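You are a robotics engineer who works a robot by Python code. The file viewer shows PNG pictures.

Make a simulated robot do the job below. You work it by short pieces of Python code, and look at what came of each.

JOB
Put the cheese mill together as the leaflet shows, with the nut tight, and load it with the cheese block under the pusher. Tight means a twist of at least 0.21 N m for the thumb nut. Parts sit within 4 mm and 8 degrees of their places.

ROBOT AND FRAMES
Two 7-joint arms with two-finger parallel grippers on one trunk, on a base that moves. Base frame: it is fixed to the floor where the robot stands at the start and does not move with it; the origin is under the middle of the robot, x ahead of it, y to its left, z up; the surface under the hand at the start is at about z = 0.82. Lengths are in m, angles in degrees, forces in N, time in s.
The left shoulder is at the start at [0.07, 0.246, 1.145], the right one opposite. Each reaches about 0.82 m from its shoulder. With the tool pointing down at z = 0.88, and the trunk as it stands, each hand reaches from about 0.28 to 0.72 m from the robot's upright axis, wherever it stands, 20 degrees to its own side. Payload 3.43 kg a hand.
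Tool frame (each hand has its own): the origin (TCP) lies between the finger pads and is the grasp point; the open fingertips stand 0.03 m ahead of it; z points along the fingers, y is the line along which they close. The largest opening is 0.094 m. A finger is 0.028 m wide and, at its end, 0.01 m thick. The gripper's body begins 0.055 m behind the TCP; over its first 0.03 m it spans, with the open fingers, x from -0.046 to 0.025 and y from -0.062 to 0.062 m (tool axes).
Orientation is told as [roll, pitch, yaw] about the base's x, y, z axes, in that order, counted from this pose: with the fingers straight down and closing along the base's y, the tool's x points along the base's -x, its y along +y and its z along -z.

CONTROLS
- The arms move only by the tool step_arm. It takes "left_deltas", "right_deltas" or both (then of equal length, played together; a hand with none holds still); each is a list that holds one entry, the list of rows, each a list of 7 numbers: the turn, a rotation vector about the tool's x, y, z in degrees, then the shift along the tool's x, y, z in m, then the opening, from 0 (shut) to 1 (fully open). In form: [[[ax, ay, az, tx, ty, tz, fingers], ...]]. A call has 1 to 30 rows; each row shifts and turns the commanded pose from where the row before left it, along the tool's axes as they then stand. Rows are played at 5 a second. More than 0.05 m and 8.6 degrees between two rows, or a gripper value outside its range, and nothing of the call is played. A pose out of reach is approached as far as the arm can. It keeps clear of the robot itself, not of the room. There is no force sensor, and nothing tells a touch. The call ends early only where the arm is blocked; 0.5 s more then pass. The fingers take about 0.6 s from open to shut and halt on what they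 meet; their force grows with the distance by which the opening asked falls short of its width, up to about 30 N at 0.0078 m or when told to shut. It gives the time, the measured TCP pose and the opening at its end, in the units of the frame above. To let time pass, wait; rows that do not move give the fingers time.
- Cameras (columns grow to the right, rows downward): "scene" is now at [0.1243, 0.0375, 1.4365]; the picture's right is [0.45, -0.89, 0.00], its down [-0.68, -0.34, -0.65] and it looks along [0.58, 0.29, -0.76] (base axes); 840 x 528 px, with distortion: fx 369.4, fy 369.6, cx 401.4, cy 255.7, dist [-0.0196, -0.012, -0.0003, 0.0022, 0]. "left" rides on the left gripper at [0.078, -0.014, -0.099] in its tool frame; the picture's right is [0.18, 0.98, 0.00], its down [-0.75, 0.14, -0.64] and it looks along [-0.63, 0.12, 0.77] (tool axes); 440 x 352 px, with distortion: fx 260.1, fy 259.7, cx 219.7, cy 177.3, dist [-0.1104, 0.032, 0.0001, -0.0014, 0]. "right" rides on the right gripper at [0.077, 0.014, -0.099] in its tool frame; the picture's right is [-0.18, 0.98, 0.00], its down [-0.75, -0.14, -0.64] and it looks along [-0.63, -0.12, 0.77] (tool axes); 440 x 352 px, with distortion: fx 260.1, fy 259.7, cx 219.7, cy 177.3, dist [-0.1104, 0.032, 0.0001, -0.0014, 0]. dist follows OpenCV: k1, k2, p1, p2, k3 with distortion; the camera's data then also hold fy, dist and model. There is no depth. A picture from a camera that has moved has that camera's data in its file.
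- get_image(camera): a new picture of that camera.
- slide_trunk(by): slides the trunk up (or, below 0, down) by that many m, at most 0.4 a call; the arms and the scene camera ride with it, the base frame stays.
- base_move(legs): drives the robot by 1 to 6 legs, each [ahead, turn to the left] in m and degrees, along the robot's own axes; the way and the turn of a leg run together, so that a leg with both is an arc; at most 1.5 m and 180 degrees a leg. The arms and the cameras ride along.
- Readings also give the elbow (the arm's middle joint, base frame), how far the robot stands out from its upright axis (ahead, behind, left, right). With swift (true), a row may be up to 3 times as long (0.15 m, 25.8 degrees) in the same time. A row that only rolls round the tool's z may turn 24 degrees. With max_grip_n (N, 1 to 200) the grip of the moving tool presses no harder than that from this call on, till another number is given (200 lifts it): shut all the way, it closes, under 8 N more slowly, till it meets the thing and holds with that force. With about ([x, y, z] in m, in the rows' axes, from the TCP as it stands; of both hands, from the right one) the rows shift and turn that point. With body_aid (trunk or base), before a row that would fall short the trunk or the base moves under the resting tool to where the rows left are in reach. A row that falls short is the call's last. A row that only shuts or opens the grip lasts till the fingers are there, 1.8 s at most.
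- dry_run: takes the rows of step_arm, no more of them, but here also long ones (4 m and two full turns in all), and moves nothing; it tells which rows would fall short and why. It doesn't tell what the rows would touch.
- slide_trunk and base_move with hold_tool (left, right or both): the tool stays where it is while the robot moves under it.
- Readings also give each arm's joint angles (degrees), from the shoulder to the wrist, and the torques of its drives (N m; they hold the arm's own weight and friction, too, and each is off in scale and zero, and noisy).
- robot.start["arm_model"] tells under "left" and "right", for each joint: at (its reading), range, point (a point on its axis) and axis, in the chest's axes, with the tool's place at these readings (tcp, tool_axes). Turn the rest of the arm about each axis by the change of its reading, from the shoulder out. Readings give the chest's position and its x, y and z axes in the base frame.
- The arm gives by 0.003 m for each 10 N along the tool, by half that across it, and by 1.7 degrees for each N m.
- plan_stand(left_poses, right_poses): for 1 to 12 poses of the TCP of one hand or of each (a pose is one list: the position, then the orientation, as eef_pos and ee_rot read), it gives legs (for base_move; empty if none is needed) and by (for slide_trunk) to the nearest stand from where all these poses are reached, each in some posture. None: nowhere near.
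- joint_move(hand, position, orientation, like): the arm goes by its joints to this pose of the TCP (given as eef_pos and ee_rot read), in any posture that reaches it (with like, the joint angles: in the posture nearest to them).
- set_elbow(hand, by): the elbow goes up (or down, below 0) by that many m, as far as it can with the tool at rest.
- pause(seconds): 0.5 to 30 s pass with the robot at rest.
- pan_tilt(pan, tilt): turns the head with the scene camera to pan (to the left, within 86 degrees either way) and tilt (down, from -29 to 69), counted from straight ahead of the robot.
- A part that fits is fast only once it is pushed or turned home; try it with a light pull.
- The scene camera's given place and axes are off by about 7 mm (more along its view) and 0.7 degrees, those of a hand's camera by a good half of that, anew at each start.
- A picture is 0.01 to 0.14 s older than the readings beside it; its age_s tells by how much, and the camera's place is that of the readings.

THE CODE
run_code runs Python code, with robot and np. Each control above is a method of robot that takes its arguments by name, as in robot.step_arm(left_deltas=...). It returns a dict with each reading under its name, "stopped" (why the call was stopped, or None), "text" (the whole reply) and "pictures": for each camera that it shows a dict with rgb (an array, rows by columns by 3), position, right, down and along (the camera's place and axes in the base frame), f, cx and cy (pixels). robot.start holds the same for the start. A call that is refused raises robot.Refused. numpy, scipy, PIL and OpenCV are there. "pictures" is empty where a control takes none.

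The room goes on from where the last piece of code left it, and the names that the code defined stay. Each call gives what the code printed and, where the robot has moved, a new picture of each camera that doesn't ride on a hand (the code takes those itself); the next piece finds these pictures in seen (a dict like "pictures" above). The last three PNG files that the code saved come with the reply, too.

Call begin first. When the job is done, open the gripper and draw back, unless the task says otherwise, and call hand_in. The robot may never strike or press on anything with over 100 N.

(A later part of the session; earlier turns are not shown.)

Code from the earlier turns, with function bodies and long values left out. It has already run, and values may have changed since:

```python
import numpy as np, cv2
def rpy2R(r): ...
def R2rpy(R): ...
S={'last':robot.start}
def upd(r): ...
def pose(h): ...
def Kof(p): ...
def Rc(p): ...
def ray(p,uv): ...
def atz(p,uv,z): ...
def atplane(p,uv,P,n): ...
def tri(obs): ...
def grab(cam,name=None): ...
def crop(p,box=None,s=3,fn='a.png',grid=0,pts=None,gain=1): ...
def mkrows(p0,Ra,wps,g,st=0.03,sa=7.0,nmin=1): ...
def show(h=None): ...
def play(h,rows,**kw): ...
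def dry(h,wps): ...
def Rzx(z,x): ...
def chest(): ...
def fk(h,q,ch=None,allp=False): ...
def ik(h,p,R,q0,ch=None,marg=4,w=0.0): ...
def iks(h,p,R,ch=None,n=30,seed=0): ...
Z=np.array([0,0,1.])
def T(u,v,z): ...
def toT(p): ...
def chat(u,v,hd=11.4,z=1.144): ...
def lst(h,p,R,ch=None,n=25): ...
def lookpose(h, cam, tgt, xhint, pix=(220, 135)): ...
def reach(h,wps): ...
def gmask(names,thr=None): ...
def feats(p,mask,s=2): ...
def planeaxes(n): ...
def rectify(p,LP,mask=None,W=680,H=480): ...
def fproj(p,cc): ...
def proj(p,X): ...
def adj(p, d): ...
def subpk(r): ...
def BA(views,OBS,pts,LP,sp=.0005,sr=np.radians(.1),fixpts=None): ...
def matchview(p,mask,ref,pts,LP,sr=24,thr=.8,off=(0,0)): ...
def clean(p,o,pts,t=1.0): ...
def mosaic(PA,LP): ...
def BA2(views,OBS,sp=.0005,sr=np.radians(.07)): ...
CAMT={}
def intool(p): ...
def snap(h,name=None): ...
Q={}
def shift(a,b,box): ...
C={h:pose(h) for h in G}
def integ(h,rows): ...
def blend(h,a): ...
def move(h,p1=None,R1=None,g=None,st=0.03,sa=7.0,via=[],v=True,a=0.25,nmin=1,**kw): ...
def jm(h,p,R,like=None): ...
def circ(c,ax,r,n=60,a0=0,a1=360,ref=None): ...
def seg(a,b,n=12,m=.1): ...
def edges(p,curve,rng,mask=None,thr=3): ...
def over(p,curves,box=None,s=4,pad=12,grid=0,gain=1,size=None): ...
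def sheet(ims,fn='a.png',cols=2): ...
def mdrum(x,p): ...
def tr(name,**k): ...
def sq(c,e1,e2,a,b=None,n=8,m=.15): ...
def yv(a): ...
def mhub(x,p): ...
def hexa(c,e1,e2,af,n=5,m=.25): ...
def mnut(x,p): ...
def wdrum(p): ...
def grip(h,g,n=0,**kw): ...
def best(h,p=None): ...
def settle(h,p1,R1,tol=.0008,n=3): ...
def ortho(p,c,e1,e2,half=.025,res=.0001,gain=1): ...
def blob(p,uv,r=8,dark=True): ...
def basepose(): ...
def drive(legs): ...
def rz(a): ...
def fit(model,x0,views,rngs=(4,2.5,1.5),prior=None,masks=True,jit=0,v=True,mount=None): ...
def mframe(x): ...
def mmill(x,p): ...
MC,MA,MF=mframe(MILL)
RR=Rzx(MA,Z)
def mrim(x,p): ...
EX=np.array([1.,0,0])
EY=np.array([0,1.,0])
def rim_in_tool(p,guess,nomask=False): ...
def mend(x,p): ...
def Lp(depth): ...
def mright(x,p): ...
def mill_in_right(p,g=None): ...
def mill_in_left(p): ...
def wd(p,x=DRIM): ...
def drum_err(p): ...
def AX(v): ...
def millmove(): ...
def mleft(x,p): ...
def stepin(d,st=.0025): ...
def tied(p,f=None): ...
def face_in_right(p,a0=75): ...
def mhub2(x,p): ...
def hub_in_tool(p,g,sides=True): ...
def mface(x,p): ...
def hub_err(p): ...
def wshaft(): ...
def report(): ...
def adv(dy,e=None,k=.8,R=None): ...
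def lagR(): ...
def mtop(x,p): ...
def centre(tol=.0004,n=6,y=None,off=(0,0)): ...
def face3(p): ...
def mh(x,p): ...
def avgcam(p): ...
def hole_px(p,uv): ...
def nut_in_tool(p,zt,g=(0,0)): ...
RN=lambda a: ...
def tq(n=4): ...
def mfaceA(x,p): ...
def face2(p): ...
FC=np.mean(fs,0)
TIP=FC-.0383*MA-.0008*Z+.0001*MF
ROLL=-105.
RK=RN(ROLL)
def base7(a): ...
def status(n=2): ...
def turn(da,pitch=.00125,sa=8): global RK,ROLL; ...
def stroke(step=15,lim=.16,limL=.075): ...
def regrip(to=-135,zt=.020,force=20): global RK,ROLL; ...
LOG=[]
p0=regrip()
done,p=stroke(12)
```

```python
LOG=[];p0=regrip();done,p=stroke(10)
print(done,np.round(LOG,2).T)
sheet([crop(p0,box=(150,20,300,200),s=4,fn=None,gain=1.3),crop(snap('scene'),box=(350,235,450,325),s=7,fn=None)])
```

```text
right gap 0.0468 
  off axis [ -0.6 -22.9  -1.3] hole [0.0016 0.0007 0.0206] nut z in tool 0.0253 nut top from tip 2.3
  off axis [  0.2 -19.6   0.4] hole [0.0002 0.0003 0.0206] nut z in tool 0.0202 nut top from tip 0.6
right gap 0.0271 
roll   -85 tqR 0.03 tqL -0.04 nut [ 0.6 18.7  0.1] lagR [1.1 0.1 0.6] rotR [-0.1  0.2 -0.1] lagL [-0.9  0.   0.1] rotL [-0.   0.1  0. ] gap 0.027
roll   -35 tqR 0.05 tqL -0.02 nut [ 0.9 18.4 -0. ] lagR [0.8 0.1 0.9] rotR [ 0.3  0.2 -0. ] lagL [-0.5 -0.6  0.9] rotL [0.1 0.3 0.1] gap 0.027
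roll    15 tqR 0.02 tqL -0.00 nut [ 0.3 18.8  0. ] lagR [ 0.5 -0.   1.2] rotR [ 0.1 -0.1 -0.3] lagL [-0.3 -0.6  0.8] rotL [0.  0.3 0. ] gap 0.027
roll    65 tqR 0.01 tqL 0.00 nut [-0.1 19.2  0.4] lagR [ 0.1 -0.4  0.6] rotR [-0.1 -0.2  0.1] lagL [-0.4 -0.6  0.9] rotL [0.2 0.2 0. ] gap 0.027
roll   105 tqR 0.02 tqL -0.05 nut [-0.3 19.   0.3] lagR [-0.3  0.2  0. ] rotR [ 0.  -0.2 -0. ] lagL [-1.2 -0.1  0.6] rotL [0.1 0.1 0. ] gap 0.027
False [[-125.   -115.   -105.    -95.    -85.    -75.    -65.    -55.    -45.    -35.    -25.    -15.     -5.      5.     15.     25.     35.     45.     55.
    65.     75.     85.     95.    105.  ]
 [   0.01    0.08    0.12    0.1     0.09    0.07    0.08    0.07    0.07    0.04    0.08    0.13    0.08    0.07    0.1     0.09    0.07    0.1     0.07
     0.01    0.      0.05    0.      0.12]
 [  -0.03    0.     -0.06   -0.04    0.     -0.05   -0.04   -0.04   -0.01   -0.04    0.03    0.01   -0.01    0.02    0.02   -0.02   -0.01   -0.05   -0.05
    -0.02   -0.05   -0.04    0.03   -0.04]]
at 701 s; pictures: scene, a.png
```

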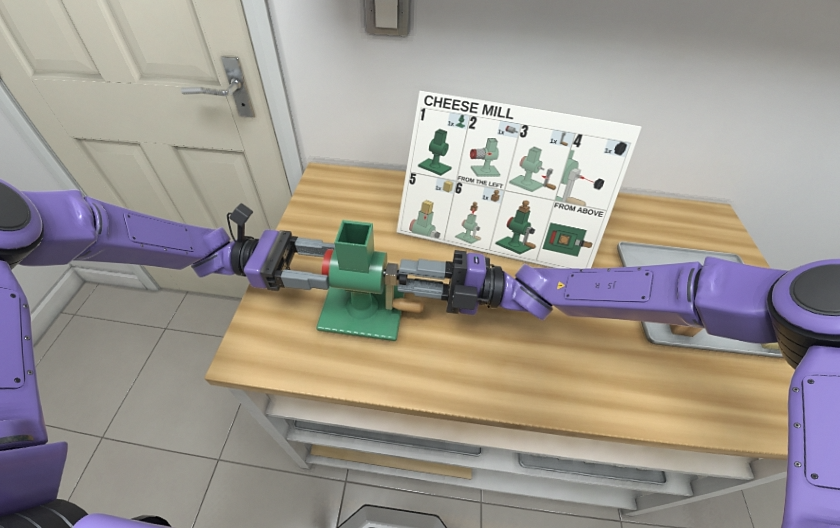

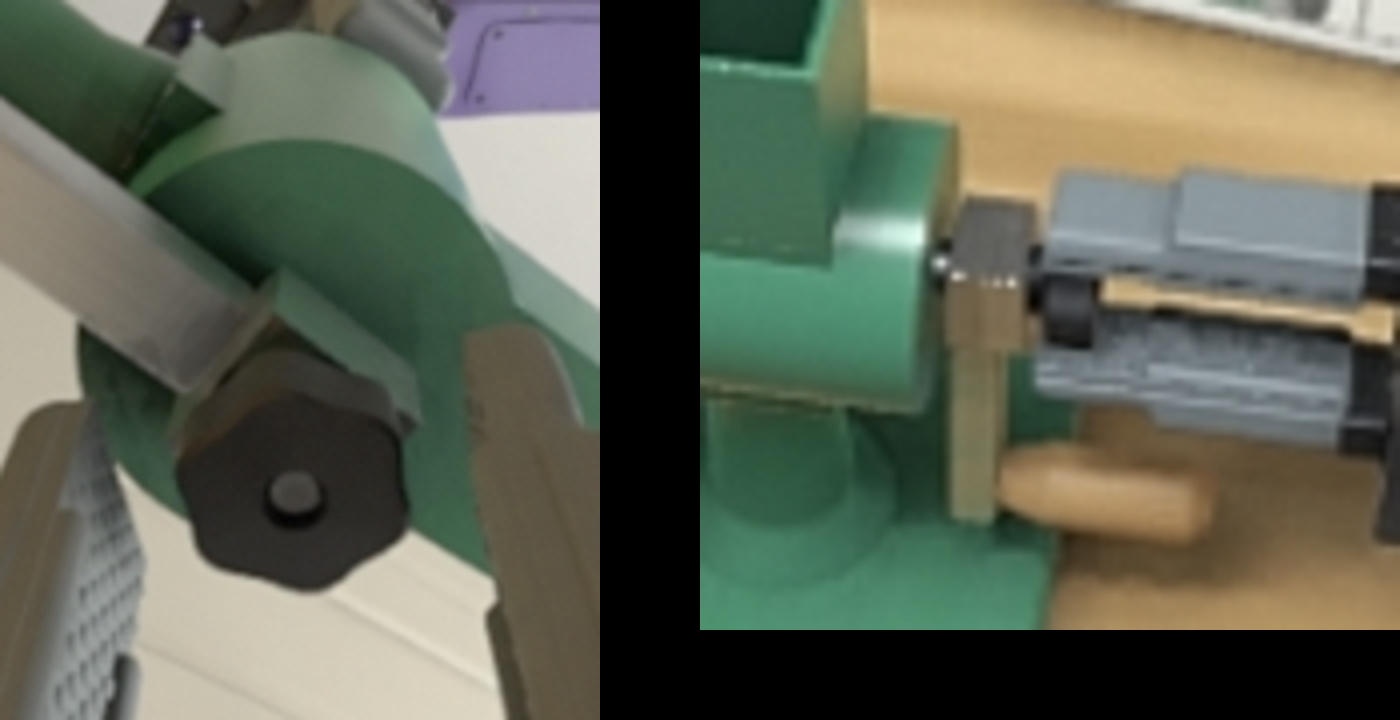

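```python
def regrip(to=-135,ax=-.0205,force=20):
    global ROLL,RK
    grip('right',.5)
    da=to-ROLL;n=int(np.ceil(abs(da)/20));rows=[[0,0,da/n,0,0,0,.5]]*n
    upd(robot.step_arm(right_deltas=[rows]));integ('right',rows);ROLL=to;RK=RN(ROLL)
    for i in range(4):
        p=snap('right');b=best('right',p)
        if i==0: C['right']=(b[0],C['right'][1])
        d=b[0]-(TIP+ax*MA);print('  off',AX(d),'hole',nut_in_tool(p,.0206,(0,0))[0].round(4))
        if np.linalg.norm(d)<.001 or i==3: break
        move('right',C['right'][0]-.7*d,RK,a=0,v=False)
    grip('right',0,max_grip_n=force);return p
LOG=[];p0=regrip();done,p=stroke(8)
print(done,np.round(LOG,2).T)
sheet([crop(p0,box=(150,20,300,200),s=4,fn=None,gain=1.3),crop(snap('scene'),box=(350,235,450,325),s=7,fn=None)])
```

```text
right gap 0.0471 
  off [1.4 0.8 0.1] hole [0.0011 0.0005 0.0206]
  off [0.3 0.6 0.8] hole [ 0.0001 -0.0002  0.0206]
  off [-0.2  0.5 -1. ] hole [-0.001   0.0003  0.0206]
  off [ 0.3 -0.2 -0.3] hole [-0.0002  0.0003  0.0206]
right gap 0.0274 
Traceback (most recent call last):
  File "code75", line 10, in hub_err
    f=face2(p);tp,tR=p['tool'];return np.array([MF,MA,Z])@(tp+tR@(HT+[0,0,HTH])-(f+TIP-FC)),f
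  File "code90", line 16, in face2
    return fit(mfaceA,FC,[p],rngs=(3,2,1.5),v=False,prior=np.array([.002]*3),masks=False)
  File "code52", line 23, in fit
    s=least_squares(res,x,x_scale=1e-3,max_nfev=15);x=s.x
  File "code52", line 18, in res
    r.append((((proj(q,np.vstack(cs))-e)*n).sum(1))[ok])
                ~~~~~~~~~~~~~~~~~~~~~^~
ValueError: operands could not be broadcast together with shapes (60,2) (55,2)
at 710 s; pictures: scene
```

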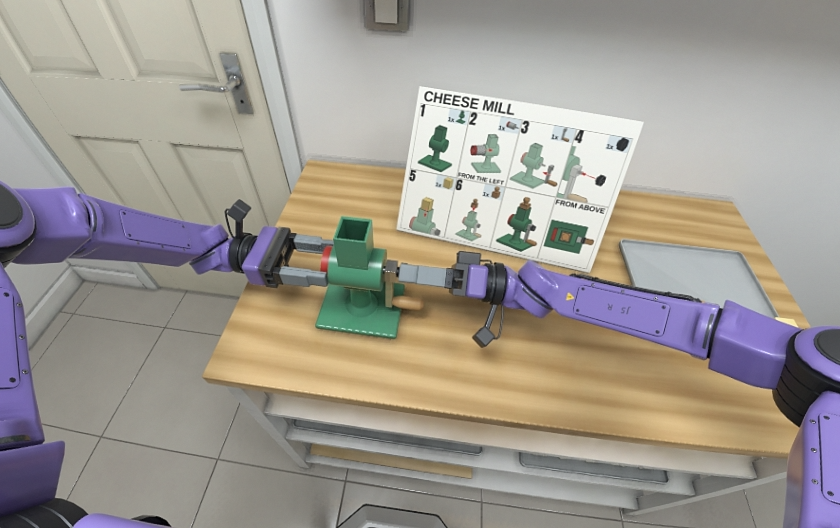

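```python
def mfaceA(x,p):
    d=p['position']-FC;o=[]
    for a in range(-105,106,15):
        c=circ(FC,MA,.035,5,a-6,a+6,ref=d)
        if (c[2]-FC)[2]<-.031: continue
        o.append(c+(x-FC))
    return o
print(ROLL,np.round(LOG,2));a,b,p,e=status(5)
```

```text
-127 [[-127.      0.09   -0.13]]
roll  -127 tqR 0.02 tqL -0.06 nut [-0.3 17.1 -0.1] lagR [-0.7  0.9  0.1] rotR [-0.1  0.2 -0. ] lagL [-0.6 -0.4  1.1] rotL [ 0.1  0.2 -0. ] gap 0.0274
at 712 s; pictures: scene
```

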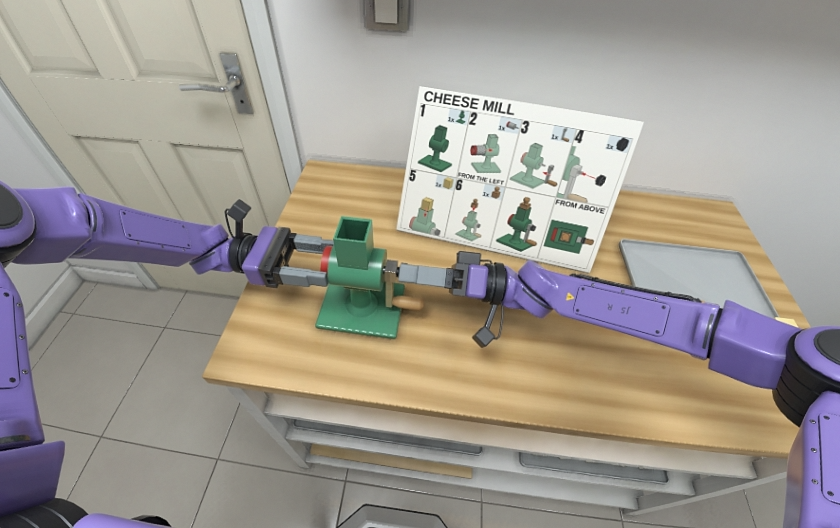

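```python
LOG=[];done,p=stroke(8,lim=.17,limL=.1)
print(done,np.round(LOG,2).T)
sheet([crop(p,box=(150,20,300,200),s=4,fn=None,gain=1.3),crop(snap('scene'),box=(350,235,450,325),s=7,fn=None)])
```

```text
roll   -95 tqR 0.11 tqL -0.11 nut [-0.3 18.1  0.2] lagR [-0.1  0.7  0.1] rotR [-0.2  0.3 -0.3] lagL [-0.8 -0.4  1.2] rotL [ 0.1  0.2 -0.1] gap 0.0274
True [[-119.   -111.   -103.    -95.  ]
 [   0.14    0.14    0.15    0.17]
 [  -0.08   -0.06   -0.07   -0.15]]
at 717 s; pictures: scene, a.png
```

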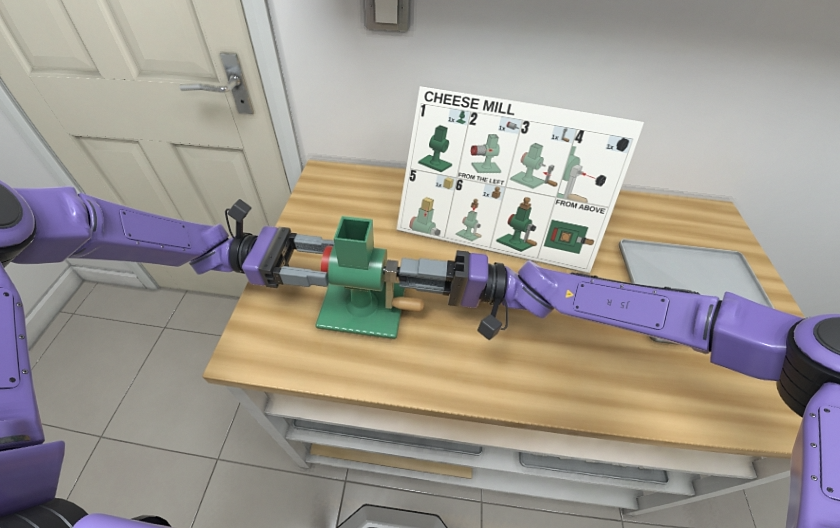

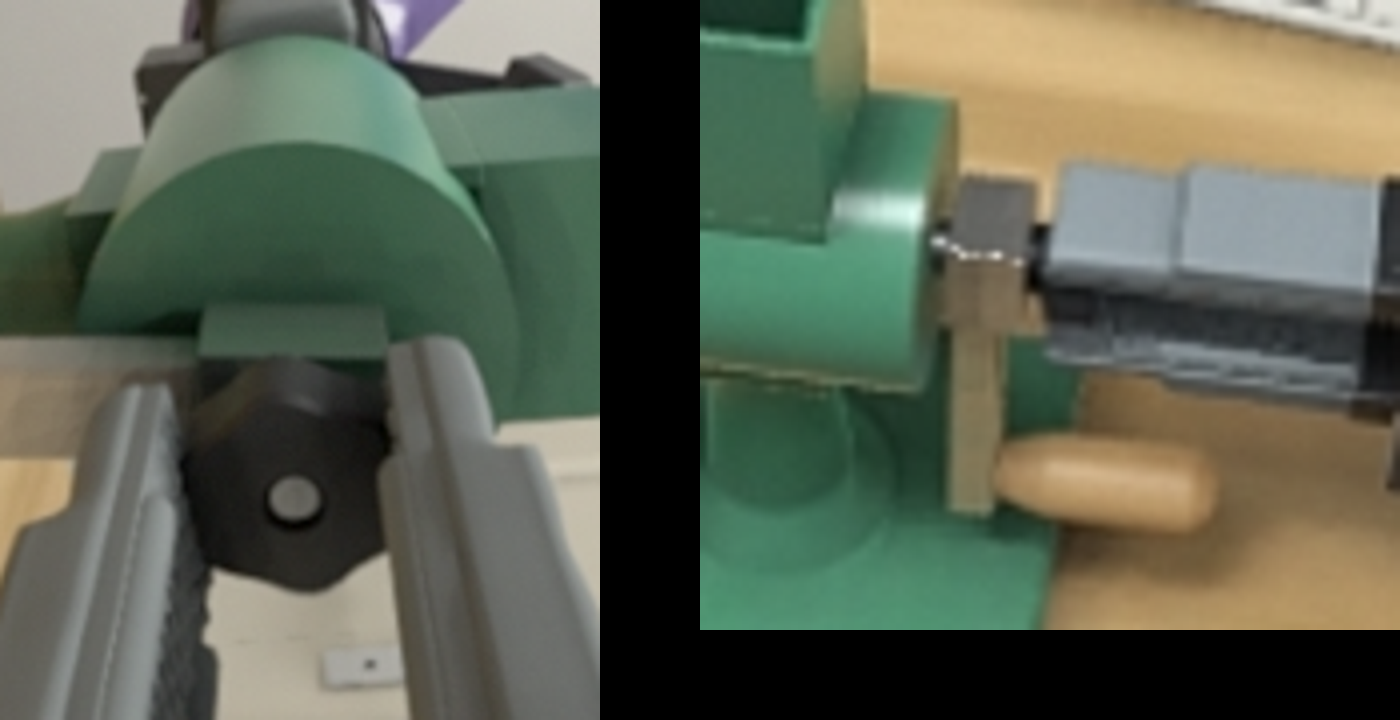

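```python
for i in range(16):
    turn(7 if abs(b)<.22 else 4);a,b,p,e=status(5)
    if (a-b)/2>.29 or max(a,-b)>.36: break
sheet([crop(p,box=(150,20,300,200),s=4,fn=None,gain=1.3),crop(snap('scene'),box=(350,235,450,325),s=7,fn=None)])
```

```text
roll   -88 tqR 0.09 tqL -0.10 nut [-0.3 17.7  0.3] lagR [-0.2  0.5  0.4] rotR [-0.1  0.3 -0.5] lagL [-0.8 -0.5  1. ] rotL [ 0.1  0.2 -0.1] gap 0.0274
roll   -81 tqR 0.14 tqL -0.11 nut [-0.4 17.3  0.3] lagR [-0.7  0.1  0.4] rotR [-0.1  0.4 -0.4] lagL [-0.8 -0.4  1.1] rotL [ 0.2  0.1 -0.1] gap 0.0274
roll   -74 tqR 0.11 tqL -0.12 nut [-0.3 17.3  0.3] lagR [-0.3  0.2 -0.2] rotR [-0.   0.4 -0.2] lagL [-0.8 -0.5  1.1] rotL [ 0.1  0.1 -0.1] gap 0.0274
roll   -67 tqR 0.16 tqL -0.14 nut [-0.4 17.4  0.4] lagR [-0.6 -0.2  0.2] rotR [-0.1  0.2 -0.3] lagL [-0.6 -0.7  0.7] rotL [ 0.   0.2 -0.2] gap 0.0274
roll   -60 tqR 0.16 tqL -0.16 nut [-0.5 17.2  0.5] lagR [-0.3  0.7  0.5] rotR [-0.   0.3 -0.3] lagL [-0.7 -0.6  0.6] rotL [ 0.1  0.2 -0.2] gap 0.0274
roll   -53 tqR 0.18 tqL -0.16 nut [-0.3 17.4  0.5] lagR [-0.1  1.   0.1] rotR [ 0.   0.3 -0.3] lagL [-0.8 -0.6  0.6] rotL [ 0.   0.2 -0.2] gap 0.0274
roll   -46 tqR 0.17 tqL -0.16 nut [-0.3 17.1  0.6] lagR [-0.3  0.8 -0.3] rotR [ 0.1  0.3 -0.3] lagL [-0.8 -0.6  0.7] rotL [ 0.1  0.2 -0.2] gap 0.0274
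roll   -39 tqR 0.23 tqL -0.21 nut [-0.2 17.1  0.6] lagR [-0.4  0.7 -0.1] rotR [ 0.1  0.4 -0.3] lagL [-0.8 -0.6  0.7] rotL [ 0.1  0.1 -0.3] gap 0.0275
roll   -32 tqR 0.24 tqL -0.22 nut [-0.2 17.   0.6] lagR [-0.6  0.3  1.1] rotR [ 0.1  0.3 -0.4] lagL [-0.8 -0.6  0.7] rotL [ 0.2  0.1 -0.3] gap 0.0275
roll   -28 tqR 0.22 tqL -0.21 nut [-0.1 17.1  0.7] lagR [0.  0.6 0.1] rotR [ 0.3  0.3 -0.4] lagL [-0.8 -0.6  0.7] rotL [ 0.1  0.1 -0.3] gap 0.0275
roll   -21 tqR 0.19 tqL -0.13 nut [-0.3 17.   0.6] lagR [-0.5  1.2  0.4] rotR [ 0.   0.2 -0.3] lagL [-0.6 -0.7  0.7] rotL [-0.   0.2 -0.2] gap 0.0275
roll   -14 tqR 0.20 tqL -0.21 nut [-0.2 17.1  0.6] lagR [-0.2  0.5  0.3] rotR [-0.   0.2 -0.4] lagL [-0.7 -0.7  0.7] rotL [ 0.2  0.2 -0.3] gap 0.0275
roll    -7 tqR 0.23 tqL -0.21 nut [-0.2 17.   0.7] lagR [-0.3  0.   0.5] rotR [ 0.1  0.2 -0.6] lagL [-0.7 -0.7  0.7] rotL [ 0.   0.2 -0.3] gap 0.0275
roll     0 tqR 0.24 tqL -0.24 nut [-0.2 17.   0.6] lagR [ 0.1 -0.1  0.5] rotR [-0.1  0.1 -0.4] lagL [-0.6 -0.7  0.7] rotL [ 0.   0.1 -0.3] gap 0.0275
roll     4 tqR 0.27 tqL -0.24 nut [-0.2 17.1  0.6] lagR [-0.7  1.   0.2] rotR [ 0.1  0.2 -0.4] lagL [-0.7 -0.7  0.7] rotL [ 0.   0.2 -0.3] gap 0.0275
roll     8 tqR 0.28 tqL -0.25 nut [-0.3 17.   0.7] lagR [-0.7  0.3  0.4] rotR [-0.1  0.1 -0.3] lagL [-0.7 -0.6  0.7] rotL [-0.1  0.1 -0.3] gap 0.0275
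at 769 s; pictures: scene, a.png
```

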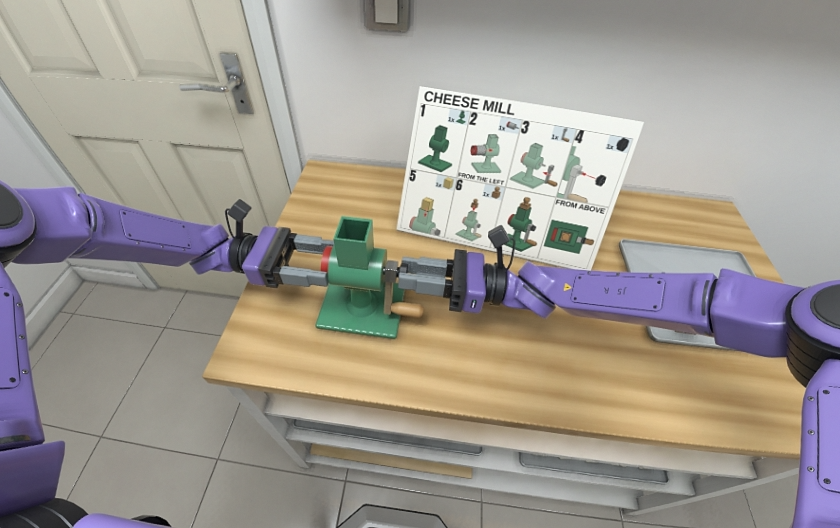

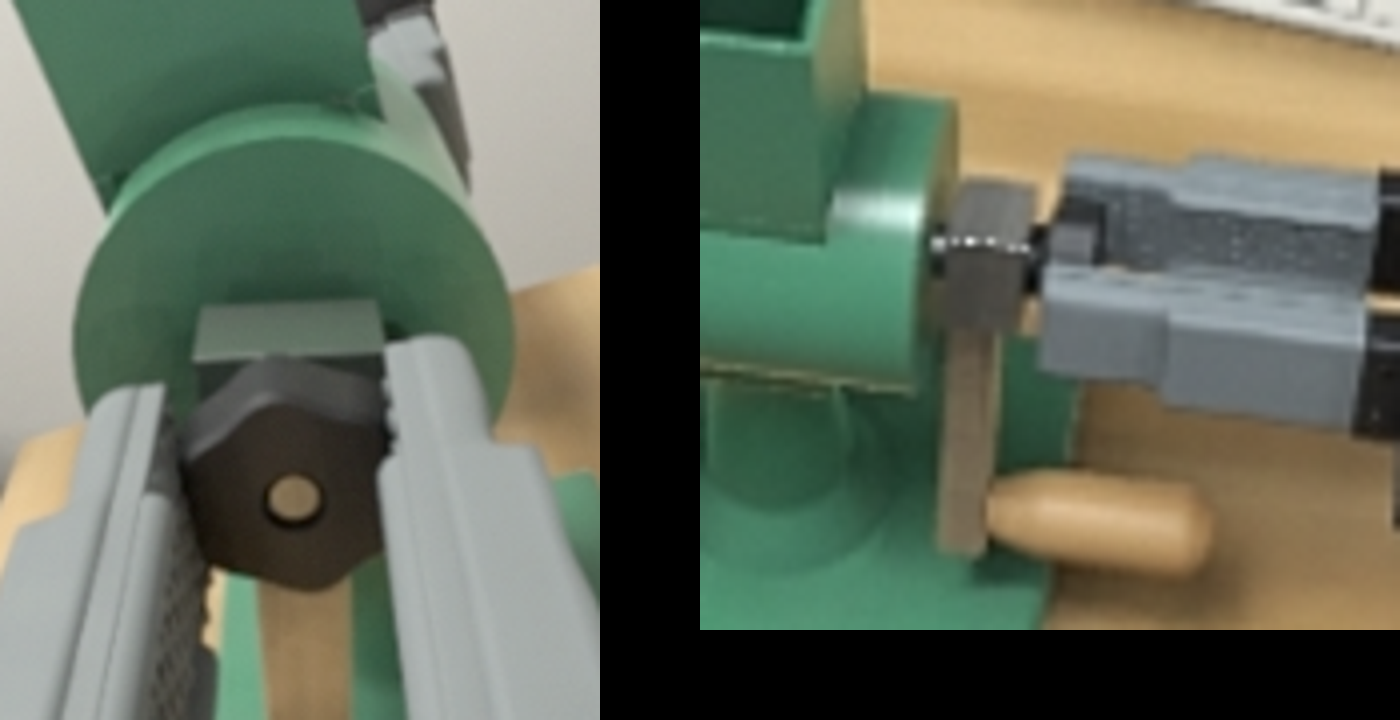

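```python
for i in range(10):
    turn(5);a,b,p,e=status(5)
    if (a-b)/2>.325 or max(a,-b)>.38: break
Q['tight']=p
sheet([crop(p,box=(150,20,300,200),s=4,fn=None,gain=1.3),crop(snap('scene'),box=(350,235,450,325),s=7,fn=None),crop(snap('left'),box=(130,30,310,210),s=4,fn=None)])
```

```text
roll    13 tqR 0.28 tqL -0.25 nut [-0.2 17.   0.6] lagR [ 0.3 -0.1  0.9] rotR [ 0.2 -0.  -0.6] lagL [-0.8 -0.7  0.7] rotL [-0.   0.2 -0.4] gap 0.0272
roll    18 tqR 0.32 tqL -0.28 nut [-0.2 17.1  0.4] lagR [-0.6  0.4  0.3] rotR [ 0.   0.1 -0.4] lagL [-0.7 -0.7  0.6] rotL [-0.1  0.2 -0.4] gap 0.0274
roll    23 tqR 0.29 tqL -0.25 nut [-0.3 16.9  0.4] lagR [-0.  -0.  -0.3] rotR [ 0.1  0.2 -0.7] lagL [-0.7 -0.7  0.6] rotL [ 0.1  0.2 -0.4] gap 0.0282
roll    28 tqR 0.29 tqL -0.28 nut [-0.2 16.7  0. ] lagR [-0.3  0.3 -0.4] rotR [ 0.   0.1 -0.4] lagL [-0.7 -0.7  0.7] rotL [-0.   0.2 -0.4] gap 0.0286
roll    33 tqR 0.28 tqL -0.27 nut [-0.2 16.7  0.6] lagR [-0.8 -0.   0.6] rotR [ 0.1 -0.1 -0.6] lagL [-0.7 -0.4  0.9] rotL [ 0.1  0.2 -0.3] gap 0.0292
roll    38 tqR 0.27 tqL -0.25 nut [-0.4 16.6  0.4] lagR [-0.9 -0.8  0.6] rotR [ 0.1  0.3 -0.3] lagL [-0.7 -0.4  1. ] rotL [ 0.   0.2 -0.3] gap 0.0298
roll    43 tqR 0.25 tqL -0.22 nut [-0.8 16.7 -0.1] lagR [-0.5 -0.2  0. ] rotR [-0.1  0.1 -0.8] lagL [-0.7 -0.4  0.9] rotL [ 0.   0.2 -0.2] gap 0.0304
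roll    48 tqR 0.19 tqL -0.19 nut [-0.6 16.7 -0.1] lagR [-0.7 -0.1 -0.5] rotR [ 0.2  0.  -0.4] lagL [-0.4 -0.3  0.6] rotL [ 0.1  0.1 -0.2] gap 0.0308
roll    53 tqR 0.18 tqL -0.17 nut [-0.4 16.4 -0.2] lagR [-0.1 -0.3  0.1] rotR [ 0.  -0.2 -0.3] lagL [-0.4 -0.3  0.8] rotL [ 0.1  0.1 -0.3] gap 0.0312
roll    58 tqR 0.17 tqL -0.16 nut [-0.8 16.7 -0.4] lagR [-0.6  0.2 -0.5] rotR [ 0.3  0.  -0.6] lagL [-0.5 -0.2  0.8] rotL [ 0.2 -0.  -0.2] gap 0.0312
at 803 s; pictures: scene, a.png
```

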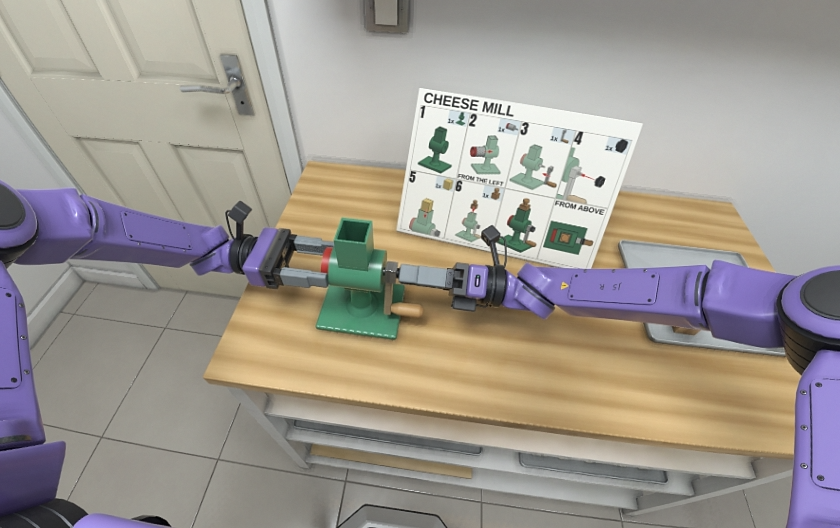

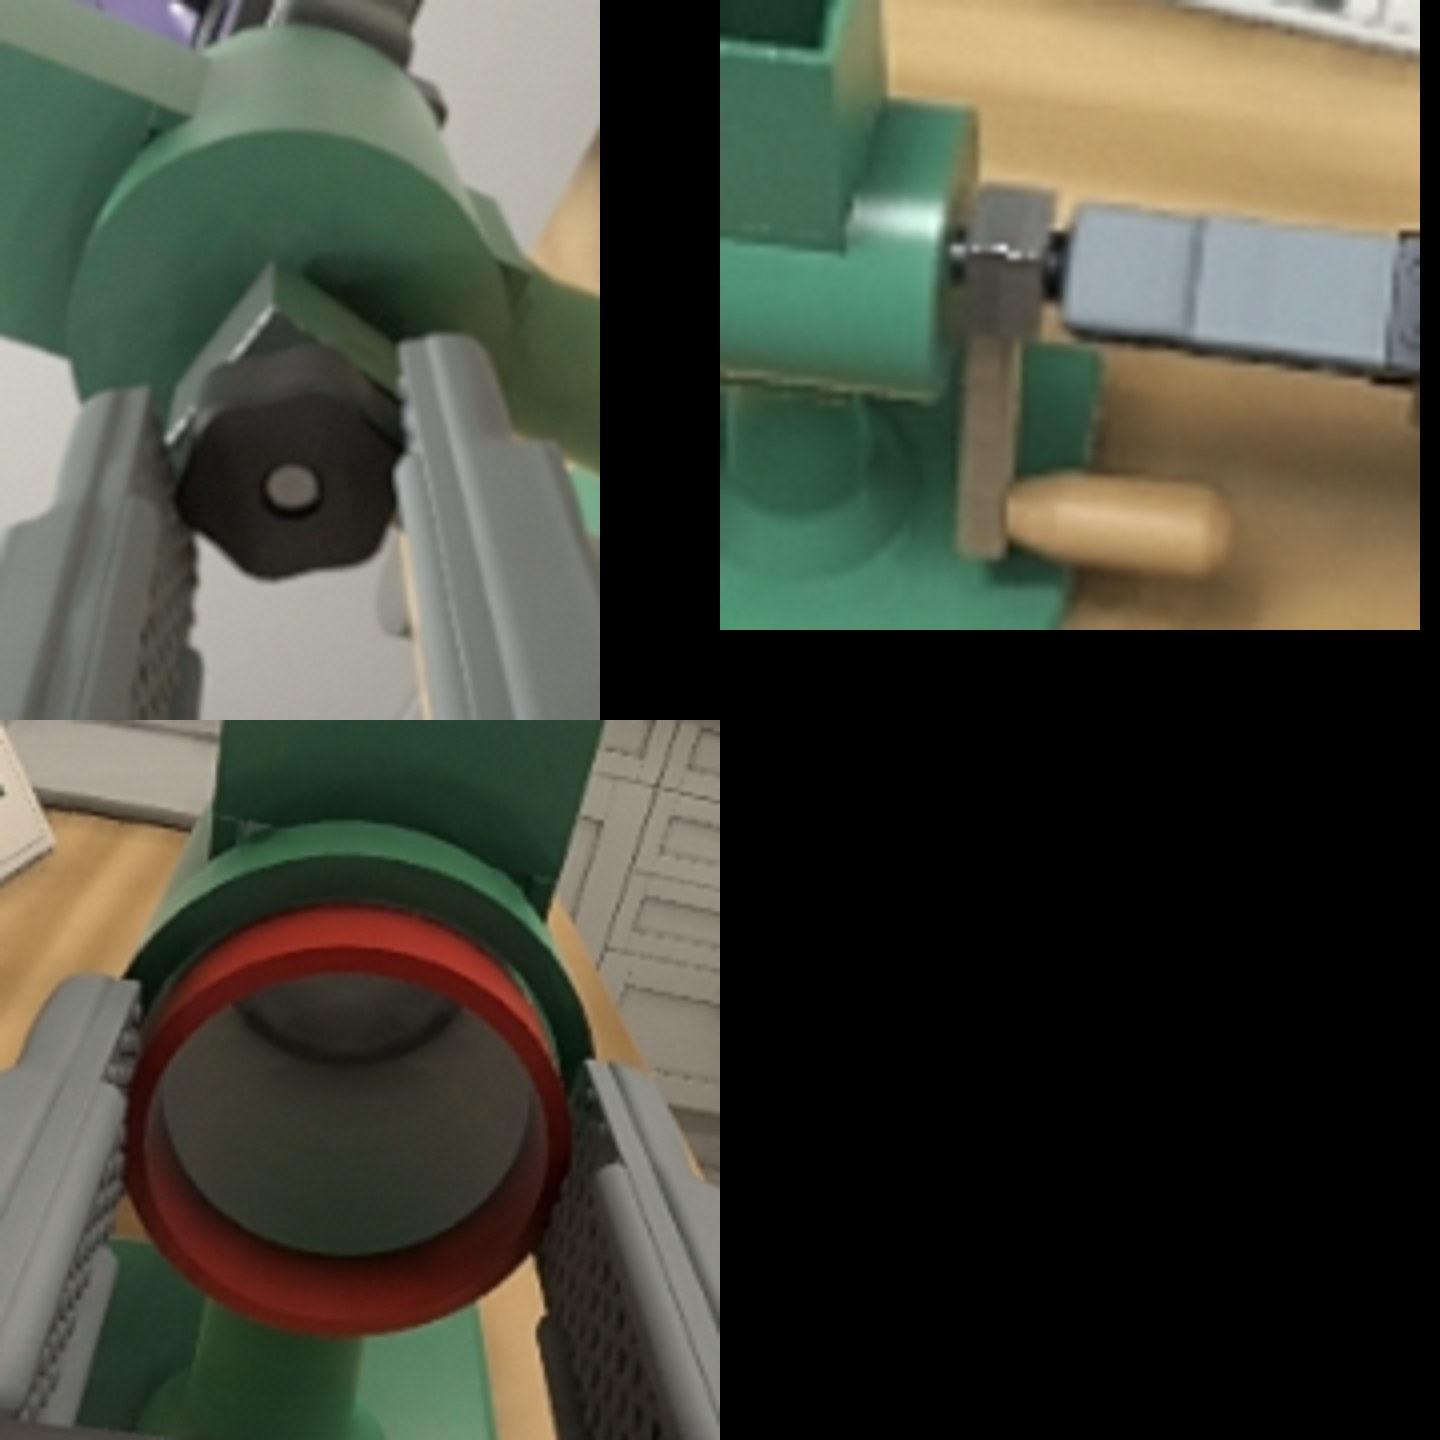

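```python
grip('right',.5)
move('right',best('right')[0]*0+TIP-.0215*MA,RN(20),a=0,v=False);ROLL=20;RK=RN(20);p=snap('right','ph')
t=intool(p);h=nut_in_tool(p,.0215,(0,0))[0];print(h)
q=tied(p,face2(p))
HF2=fit(mh,np.r_[FC-.0223*MA-.0009*Z,np.radians(14),.0262],[q],rngs=(3,2,1.5),masks=False,prior=np.array([.0005,.0005,.0005,.1,.0002]));print(np.degrees(HF2[3]))
sheet([ortho(t,h,EY,-EX,half=.022,gain=1.5),ortho(q,FC-.0223*MA-.0009*Z,-MF,-Z,half=.03,res=.00012,gain=1.3)])
```

```text
right gap 0.0468 
[0.00085549 0.00067863 0.0215    ]
n 21 med 0.14 x [0.4897 0.5838 0.9436 0.2408 0.0265] sd [0.0002 0.0004 0.0002 0.0094 0.0001]
13.798834955931317
at 805 s; pictures: scene, a.png
```

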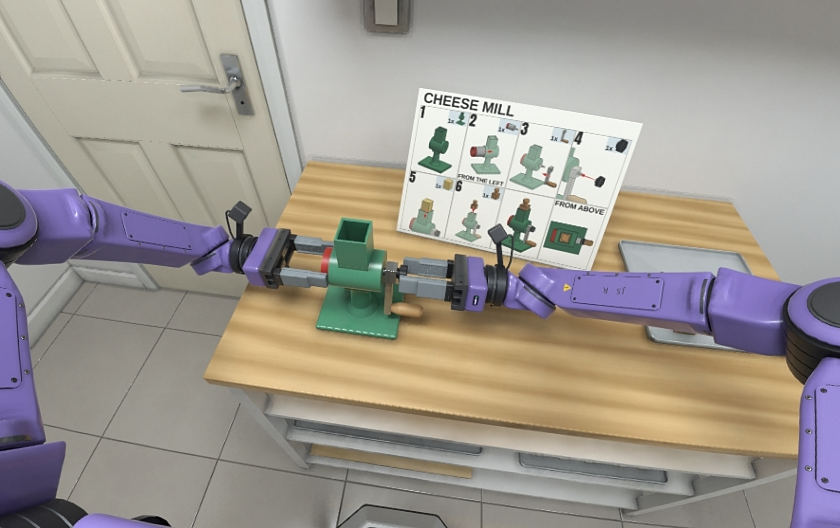

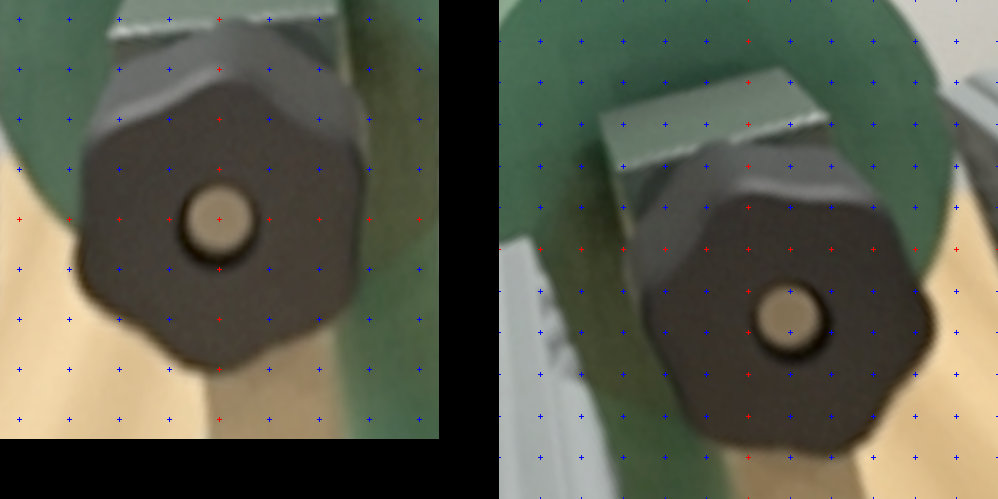

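```python
ROLL=24;RK=RN(24);move('right',TIP-.0205*MA,RK,a=0,v=False)
b=best('right');d=b[0]-(TIP-.0205*MA);print(AX(d))
if np.linalg.norm(d)>.001: move('right',C['right'][0]-.7*d,RK,a=0,v=False)
print('open',tq(6))
grip('right',0,max_grip_n=200);status(4)
for i in range(9):
    turn(2,pitch=0);a,b,p,e=status(5)
    if (a-b)/2>.32 or max(a,-b)>.37 or S['last']['right_finger_gap']>.0282: break
```

```text
[-0.5 -1.3  0. ]
open (array([0.08166667, 0.09666667]), array([0.02409472, 0.01598611]))
right gap 0.027 
roll    24 tqR 0.03 tqL 0.01 nut [-0.8 16.9 -1.5] lagR [-1.1 -1.6 -2.1] rotR [ 0.3 -0.1 -0.1] lagL [-0.9 -1.   0.6] rotL [0.1 0.1 0.1] gap 0.027
roll    26 tqR 0.20 tqL -0.17 nut [-0.5 16.9 -1.2] lagR [-0.9 -0.5 -2. ] rotR [ 0.3 -0.1 -0.3] lagL [-0.5  0.1  0.1] rotL [ 0.1  0.2 -0.2] gap 0.027
roll    28 tqR 0.23 tqL -0.16 nut [-0.8 16.8 -0.9] lagR [-0.3 -0.8 -1. ] rotR [ 0.1 -0.1 -0.5] lagL [-0.6  0.2  0.1] rotL [ 0.   0.2 -0.2] gap 0.027
roll    30 tqR 0.20 tqL -0.23 nut [-0.5 16.9 -0.8] lagR [-0.6 -0.4 -1. ] rotR [ 0.2 -0.1 -0.6] lagL [-0.5  0.2  0.1] rotL [ 0.2  0.2 -0.3] gap 0.027
roll    32 tqR 0.22 tqL -0.20 nut [-1.1 17.  -0.2] lagR [-2.  -0.6  0.3] rotR [ 0.  -0.2 -0.4] lagL [-0.8 -0.6  0.6] rotL [-0.1  0.3 -0.3] gap 0.027
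roll    34 tqR 0.26 tqL -0.24 nut [-1.3 17.  -0.1] lagR [-1.6 -0.7  0.2] rotR [-0.1 -0.2 -0.5] lagL [-0.9 -0.5  0.6] rotL [-0.   0.2 -0.3] gap 0.027
roll    36 tqR 0.27 tqL -0.26 nut [-0.6 16.9 -0. ] lagR [-0.6 -0.5  0.5] rotR [ 0.  -0.3 -0.5] lagL [-0.6 -0.6  0.3] rotL [ 0.2  0.1 -0.3] gap 0.027
roll    38 tqR 0.32 tqL -0.28 nut [-1.3 17.   0.1] lagR [-1.8 -1.3  0.3] rotR [-0.1 -0.3 -0.4] lagL [-1.1 -0.   0.6] rotL [-0.   0.3 -0.3] gap 0.027
roll    40 tqR 0.31 tqL -0.26 nut [-0.8 17.1  0.2] lagR [-1.  -0.3  0.3] rotR [-0.  -0.4 -0.5] lagL [-0.4 -0.1  0.8] rotL [ 0.1  0.2 -0.4] gap 0.027
roll    42 tqR 0.30 tqL -0.25 nut [-1.3 17.1  0. ] lagR [-1.5 -0.3 -0.3] rotR [-0.1 -0.1 -0.4] lagL [-0.1 -0.4  0.3] rotL [ 0.   0.2 -0.3] gap 0.027
at 842 s; pictures: scene
```

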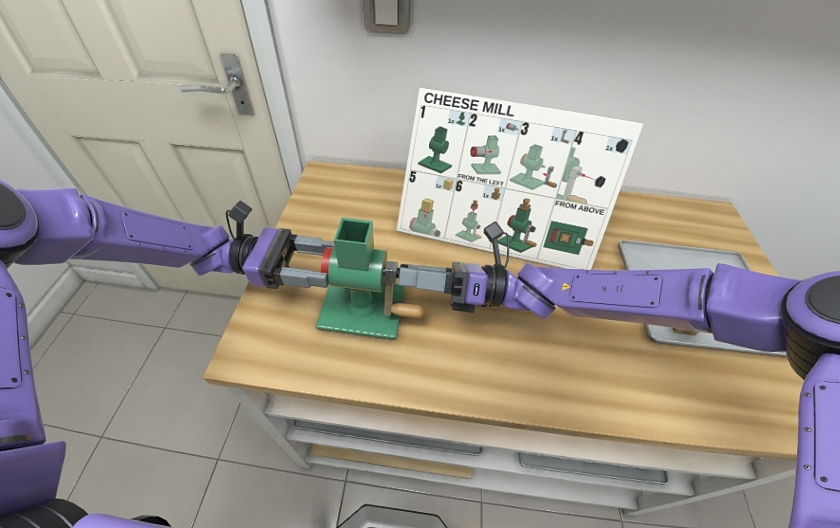

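```python
def crank_angle(p,g):
    q=tied(p,face2(p))
    def m(x,p):
        R=RR@rz(np.degrees(x[0]));c=FC-.0223*MA-.0009*Z+x[1]*MF+x[2]*Z
        return [seg(c+.0131*(R[:,0]-R[:,1])+d,c+.0131*(R[:,0]+R[:,1])+d,12) for d in (0*MA,.018*MA)]+[seg(c+.0131*(R[:,0]+s*R[:,1]),c+.0131*(R[:,0]+s*R[:,1])+.018*MA,6) for s in(-1,1)]
    x=fit(m,[np.radians(g),0,0],[q],rngs=(3,2,1.5),masks=False,v=False,prior=np.array([.2,.0006,.0006]));return np.degrees(x[0]),over(q,m(x,q),size=100,s=6)
a1,i1=crank_angle(Q['ph'],14);a2,i2=crank_angle(p,18);print(a1,a2)
sheet([i1,i2,crop(snap('scene'),box=(350,235,450,335),s=6,fn=None)])
```

```text
14.124445142026117 15.77490264879582
at 842 s; pictures: a.png
```

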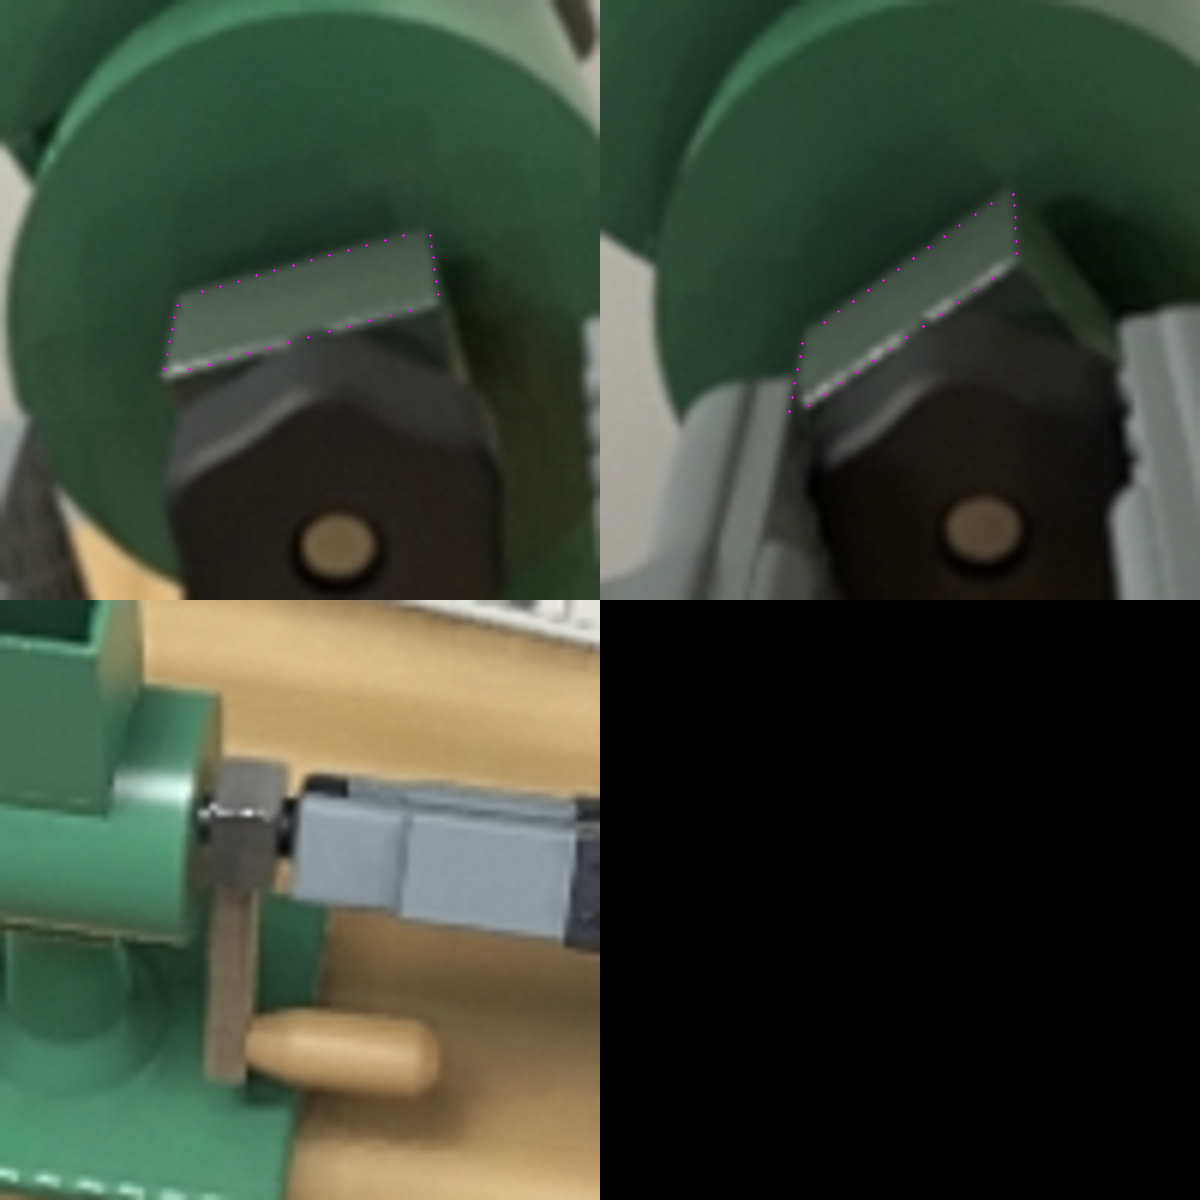

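```python
grip('right',.6)
move('right',TIP-.11*MA,RN(0),st=.015,via=[(TIP-.06*MA,RN(ROLL))],sa=8);snap('right','x0');ROLL=0
HC=MC-.042*MA
w1=lookpose('right',HC+[0,0,.25]+0*MA,HC,-MA*1+0*MF,pix=(220,110));print(toT(w1[0]).round(3),R2rpy(w1[1]).round(0),toT(w1[1][:,2]).round(2))
w2=lookpose('right',HC+[0,0,.25]+0*MA,HC,MA,pix=(220,110));print(toT(w2[0]).round(3),R2rpy(w2[1]).round(0),toT(w2[1][:,2]).round(2))
w=[(T(.595,.36,1.08),RN(0)),(T(.595,.40,1.12),w2[1]),w2]
print(reach('right',w))
```

```text
right gap 0.0559 
right err [-1.8  0.3  1.6] [ 0.3 -0.1  0.1] gap 0.0559 q [ 98  44  45  95  56 -65  57] el [0.38 0.06 1.15] trunk 1.1398
[0.602 0.568 1.07 ] [  5.  25. 100.] [-0.1  -0.42 -0.9 ]
[0.589 0.513 1.07 ] [  5.  25. -80.] [ 0.1   0.42 -0.9 ]
True
at 845 s; pictures: scene
```

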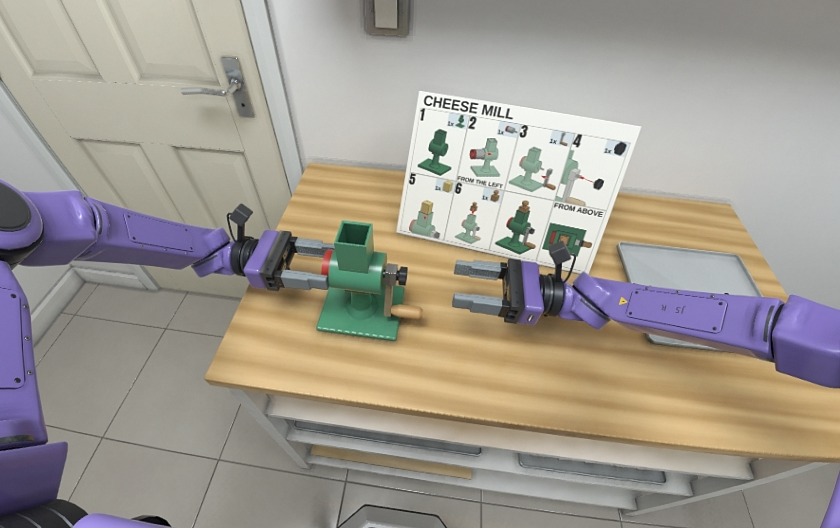

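```python
Q['h9b']=Q['h9']
c1=tr('hop near-left',m1=(190.5,77.5),h9=(333.3,243));c2=tr('hop far',m1=(241.5,88),h9=(333.3,243))
for uv in [(190.5,77.5),(241.5,88.5)]: print(toT(atplane(Q['m1'],uv,MC-.018*MA,MA)).round(4))
w2=lookpose('right',HC+[0,0,.285],HC,MA,pix=(220,110))
w=[(T(.595,.36,1.08),RN(0)),(T(.595,.40,1.13),w2[1]),w2]
if reach('right',w): move('right',*w[-1],via=w[:-1],g=1,st=.02,sa=6)
p=snap('right','y0');crop(p,box=(150,40,290,180),s=7,grid=10,gain=1.4)
```

```text
hop near-left [0.4799 0.6783 1.0231] T [0.6045 0.5701 1.0231] [[13.5, 15.7], [3.4, -11.3]]
hop far [0.4485 0.6681 1.0331] T [0.5717 0.5663 1.0331] [[-0.2, -0.3], [-0.1, 0.2]]
[0.6187 0.5639 1.0332]
[0.5711 0.5648 1.0319]
right err [-0.1 -1.9  2.4] [ 0.4  0.  -0. ] gap 0.0938 q [154 -11  32  86  32 -57 131] el [0.25 0.31 1.39] trunk 1.1415
at 851 s; pictures: scene, a.png
```

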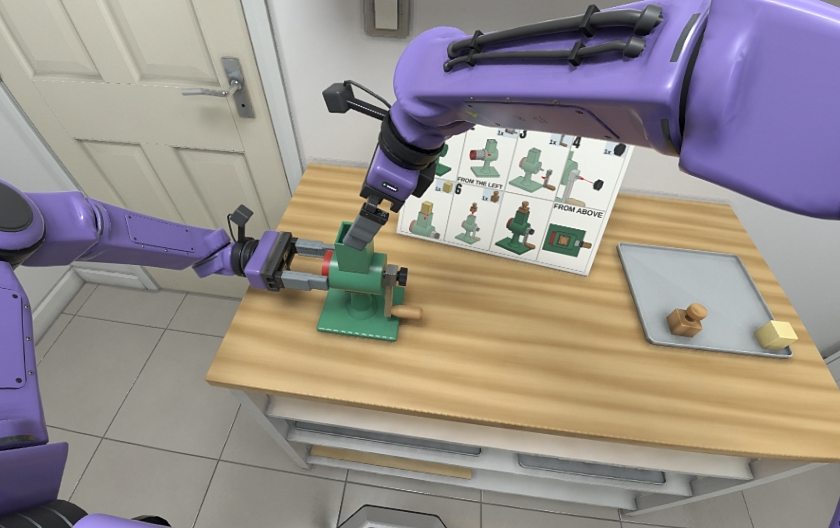

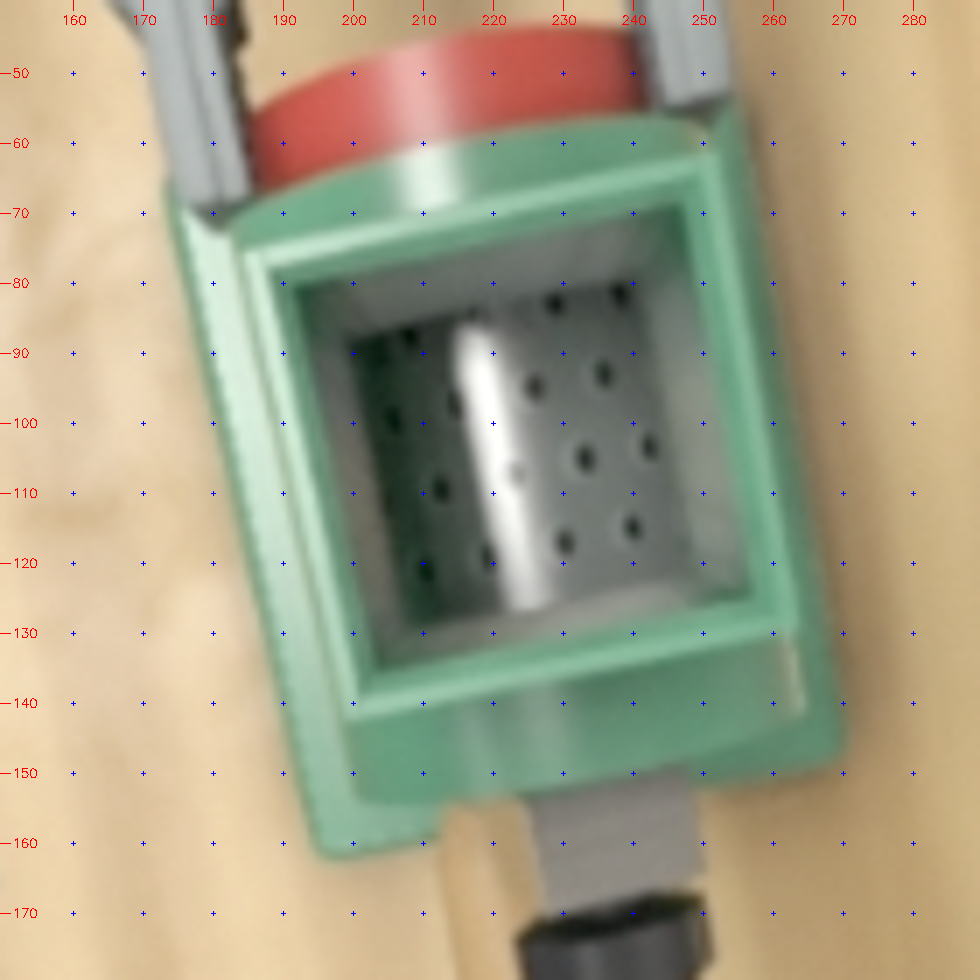

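```python
def mhop(x,p):
    a=np.cos(x[3])*MA-np.sin(x[3])*MF;f=np.cross(a,Z);return sq(x[:3],f,a,x[4],n=12,m=.1)
c0=HC*[1,1,0]+[0,0,1.033]
HP=fit(mhop,np.r_[c0,0,.048],[p],rngs=(3,2,1.5),masks=False,prior=np.array([.003,.003,.0007,.03,.002]));print(AX(HP[:3]-MC),np.degrees(HP[3]))
def unwrap(p,c_rim,ax,up,r=.0288,A=(-50,50),L=(.012,.075),sa=.2,sl=.0001):
    # ax: from red end toward the shaft ; angle positive about +MA
    side=np.cross(-ax,up);an=np.radians(np.arange(*A,sa));l=np.arange(*L,sl)
    X=c_rim+l[:,None,None]*ax+r*(np.cos(an)[None,:,None]*up+np.sin(an)[None,:,None]*side)
    uv=proj(p,X.reshape(-1,3)).reshape(len(l),len(an),2).astype(np.float32)
    im=np.ascontiguousarray(cv2.remap(p['rgb'],uv[...,0],uv[...,1],cv2.INTER_CUBIC))
    for a in range(A[0]+10,A[1],10):
        x=int((a-A[0])/sa);cv2.line(im,(x,0),(x,len(l)),(255,0,0) if a==0 else (0,0,255),1);cv2.putText(im,str(a),(x+2,12),0,.4,(255,255,0),1)
    for y in np.arange(.02,L[1],.01): cv2.putText(im,str(int(round(y*1e3))),(0,int((y-L[0])/sl)+4),0,.4,(255,255,0),1)
    return im
tp,tR=Q['i0']['tool'];ax0=tR@np.array([-.0006,0,.087]);ax0/=np.linalg.norm(ax0);up0=Z-ax0*(ax0@Z);up0/=np.linalg.norm(up0)
u0=unwrap(Q['i0'],tp+tR@[-.00128,.0003,.0172],ax0,up0)
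cax=HP[:3]*[1,1,0]+[0,0,MC[2]];crim=cax+MA*((MC-cax)@MA+.0148)
u1=unwrap(p,crim,-MA,Z)
sheet([u0,u1]);print('crank',crank_angle(Q['x0'],15)[0])
```

```text
n 48 med 0.04 x [0.479  0.6483 1.033  0.0019 0.0465] sd [0.0001 0.0001 0.0007 0.0035 0.0002]
[  2.2 -41.5  89.2] 0.11011851735311928
crank 13.838905986956766
at 851 s; pictures: a.png
```

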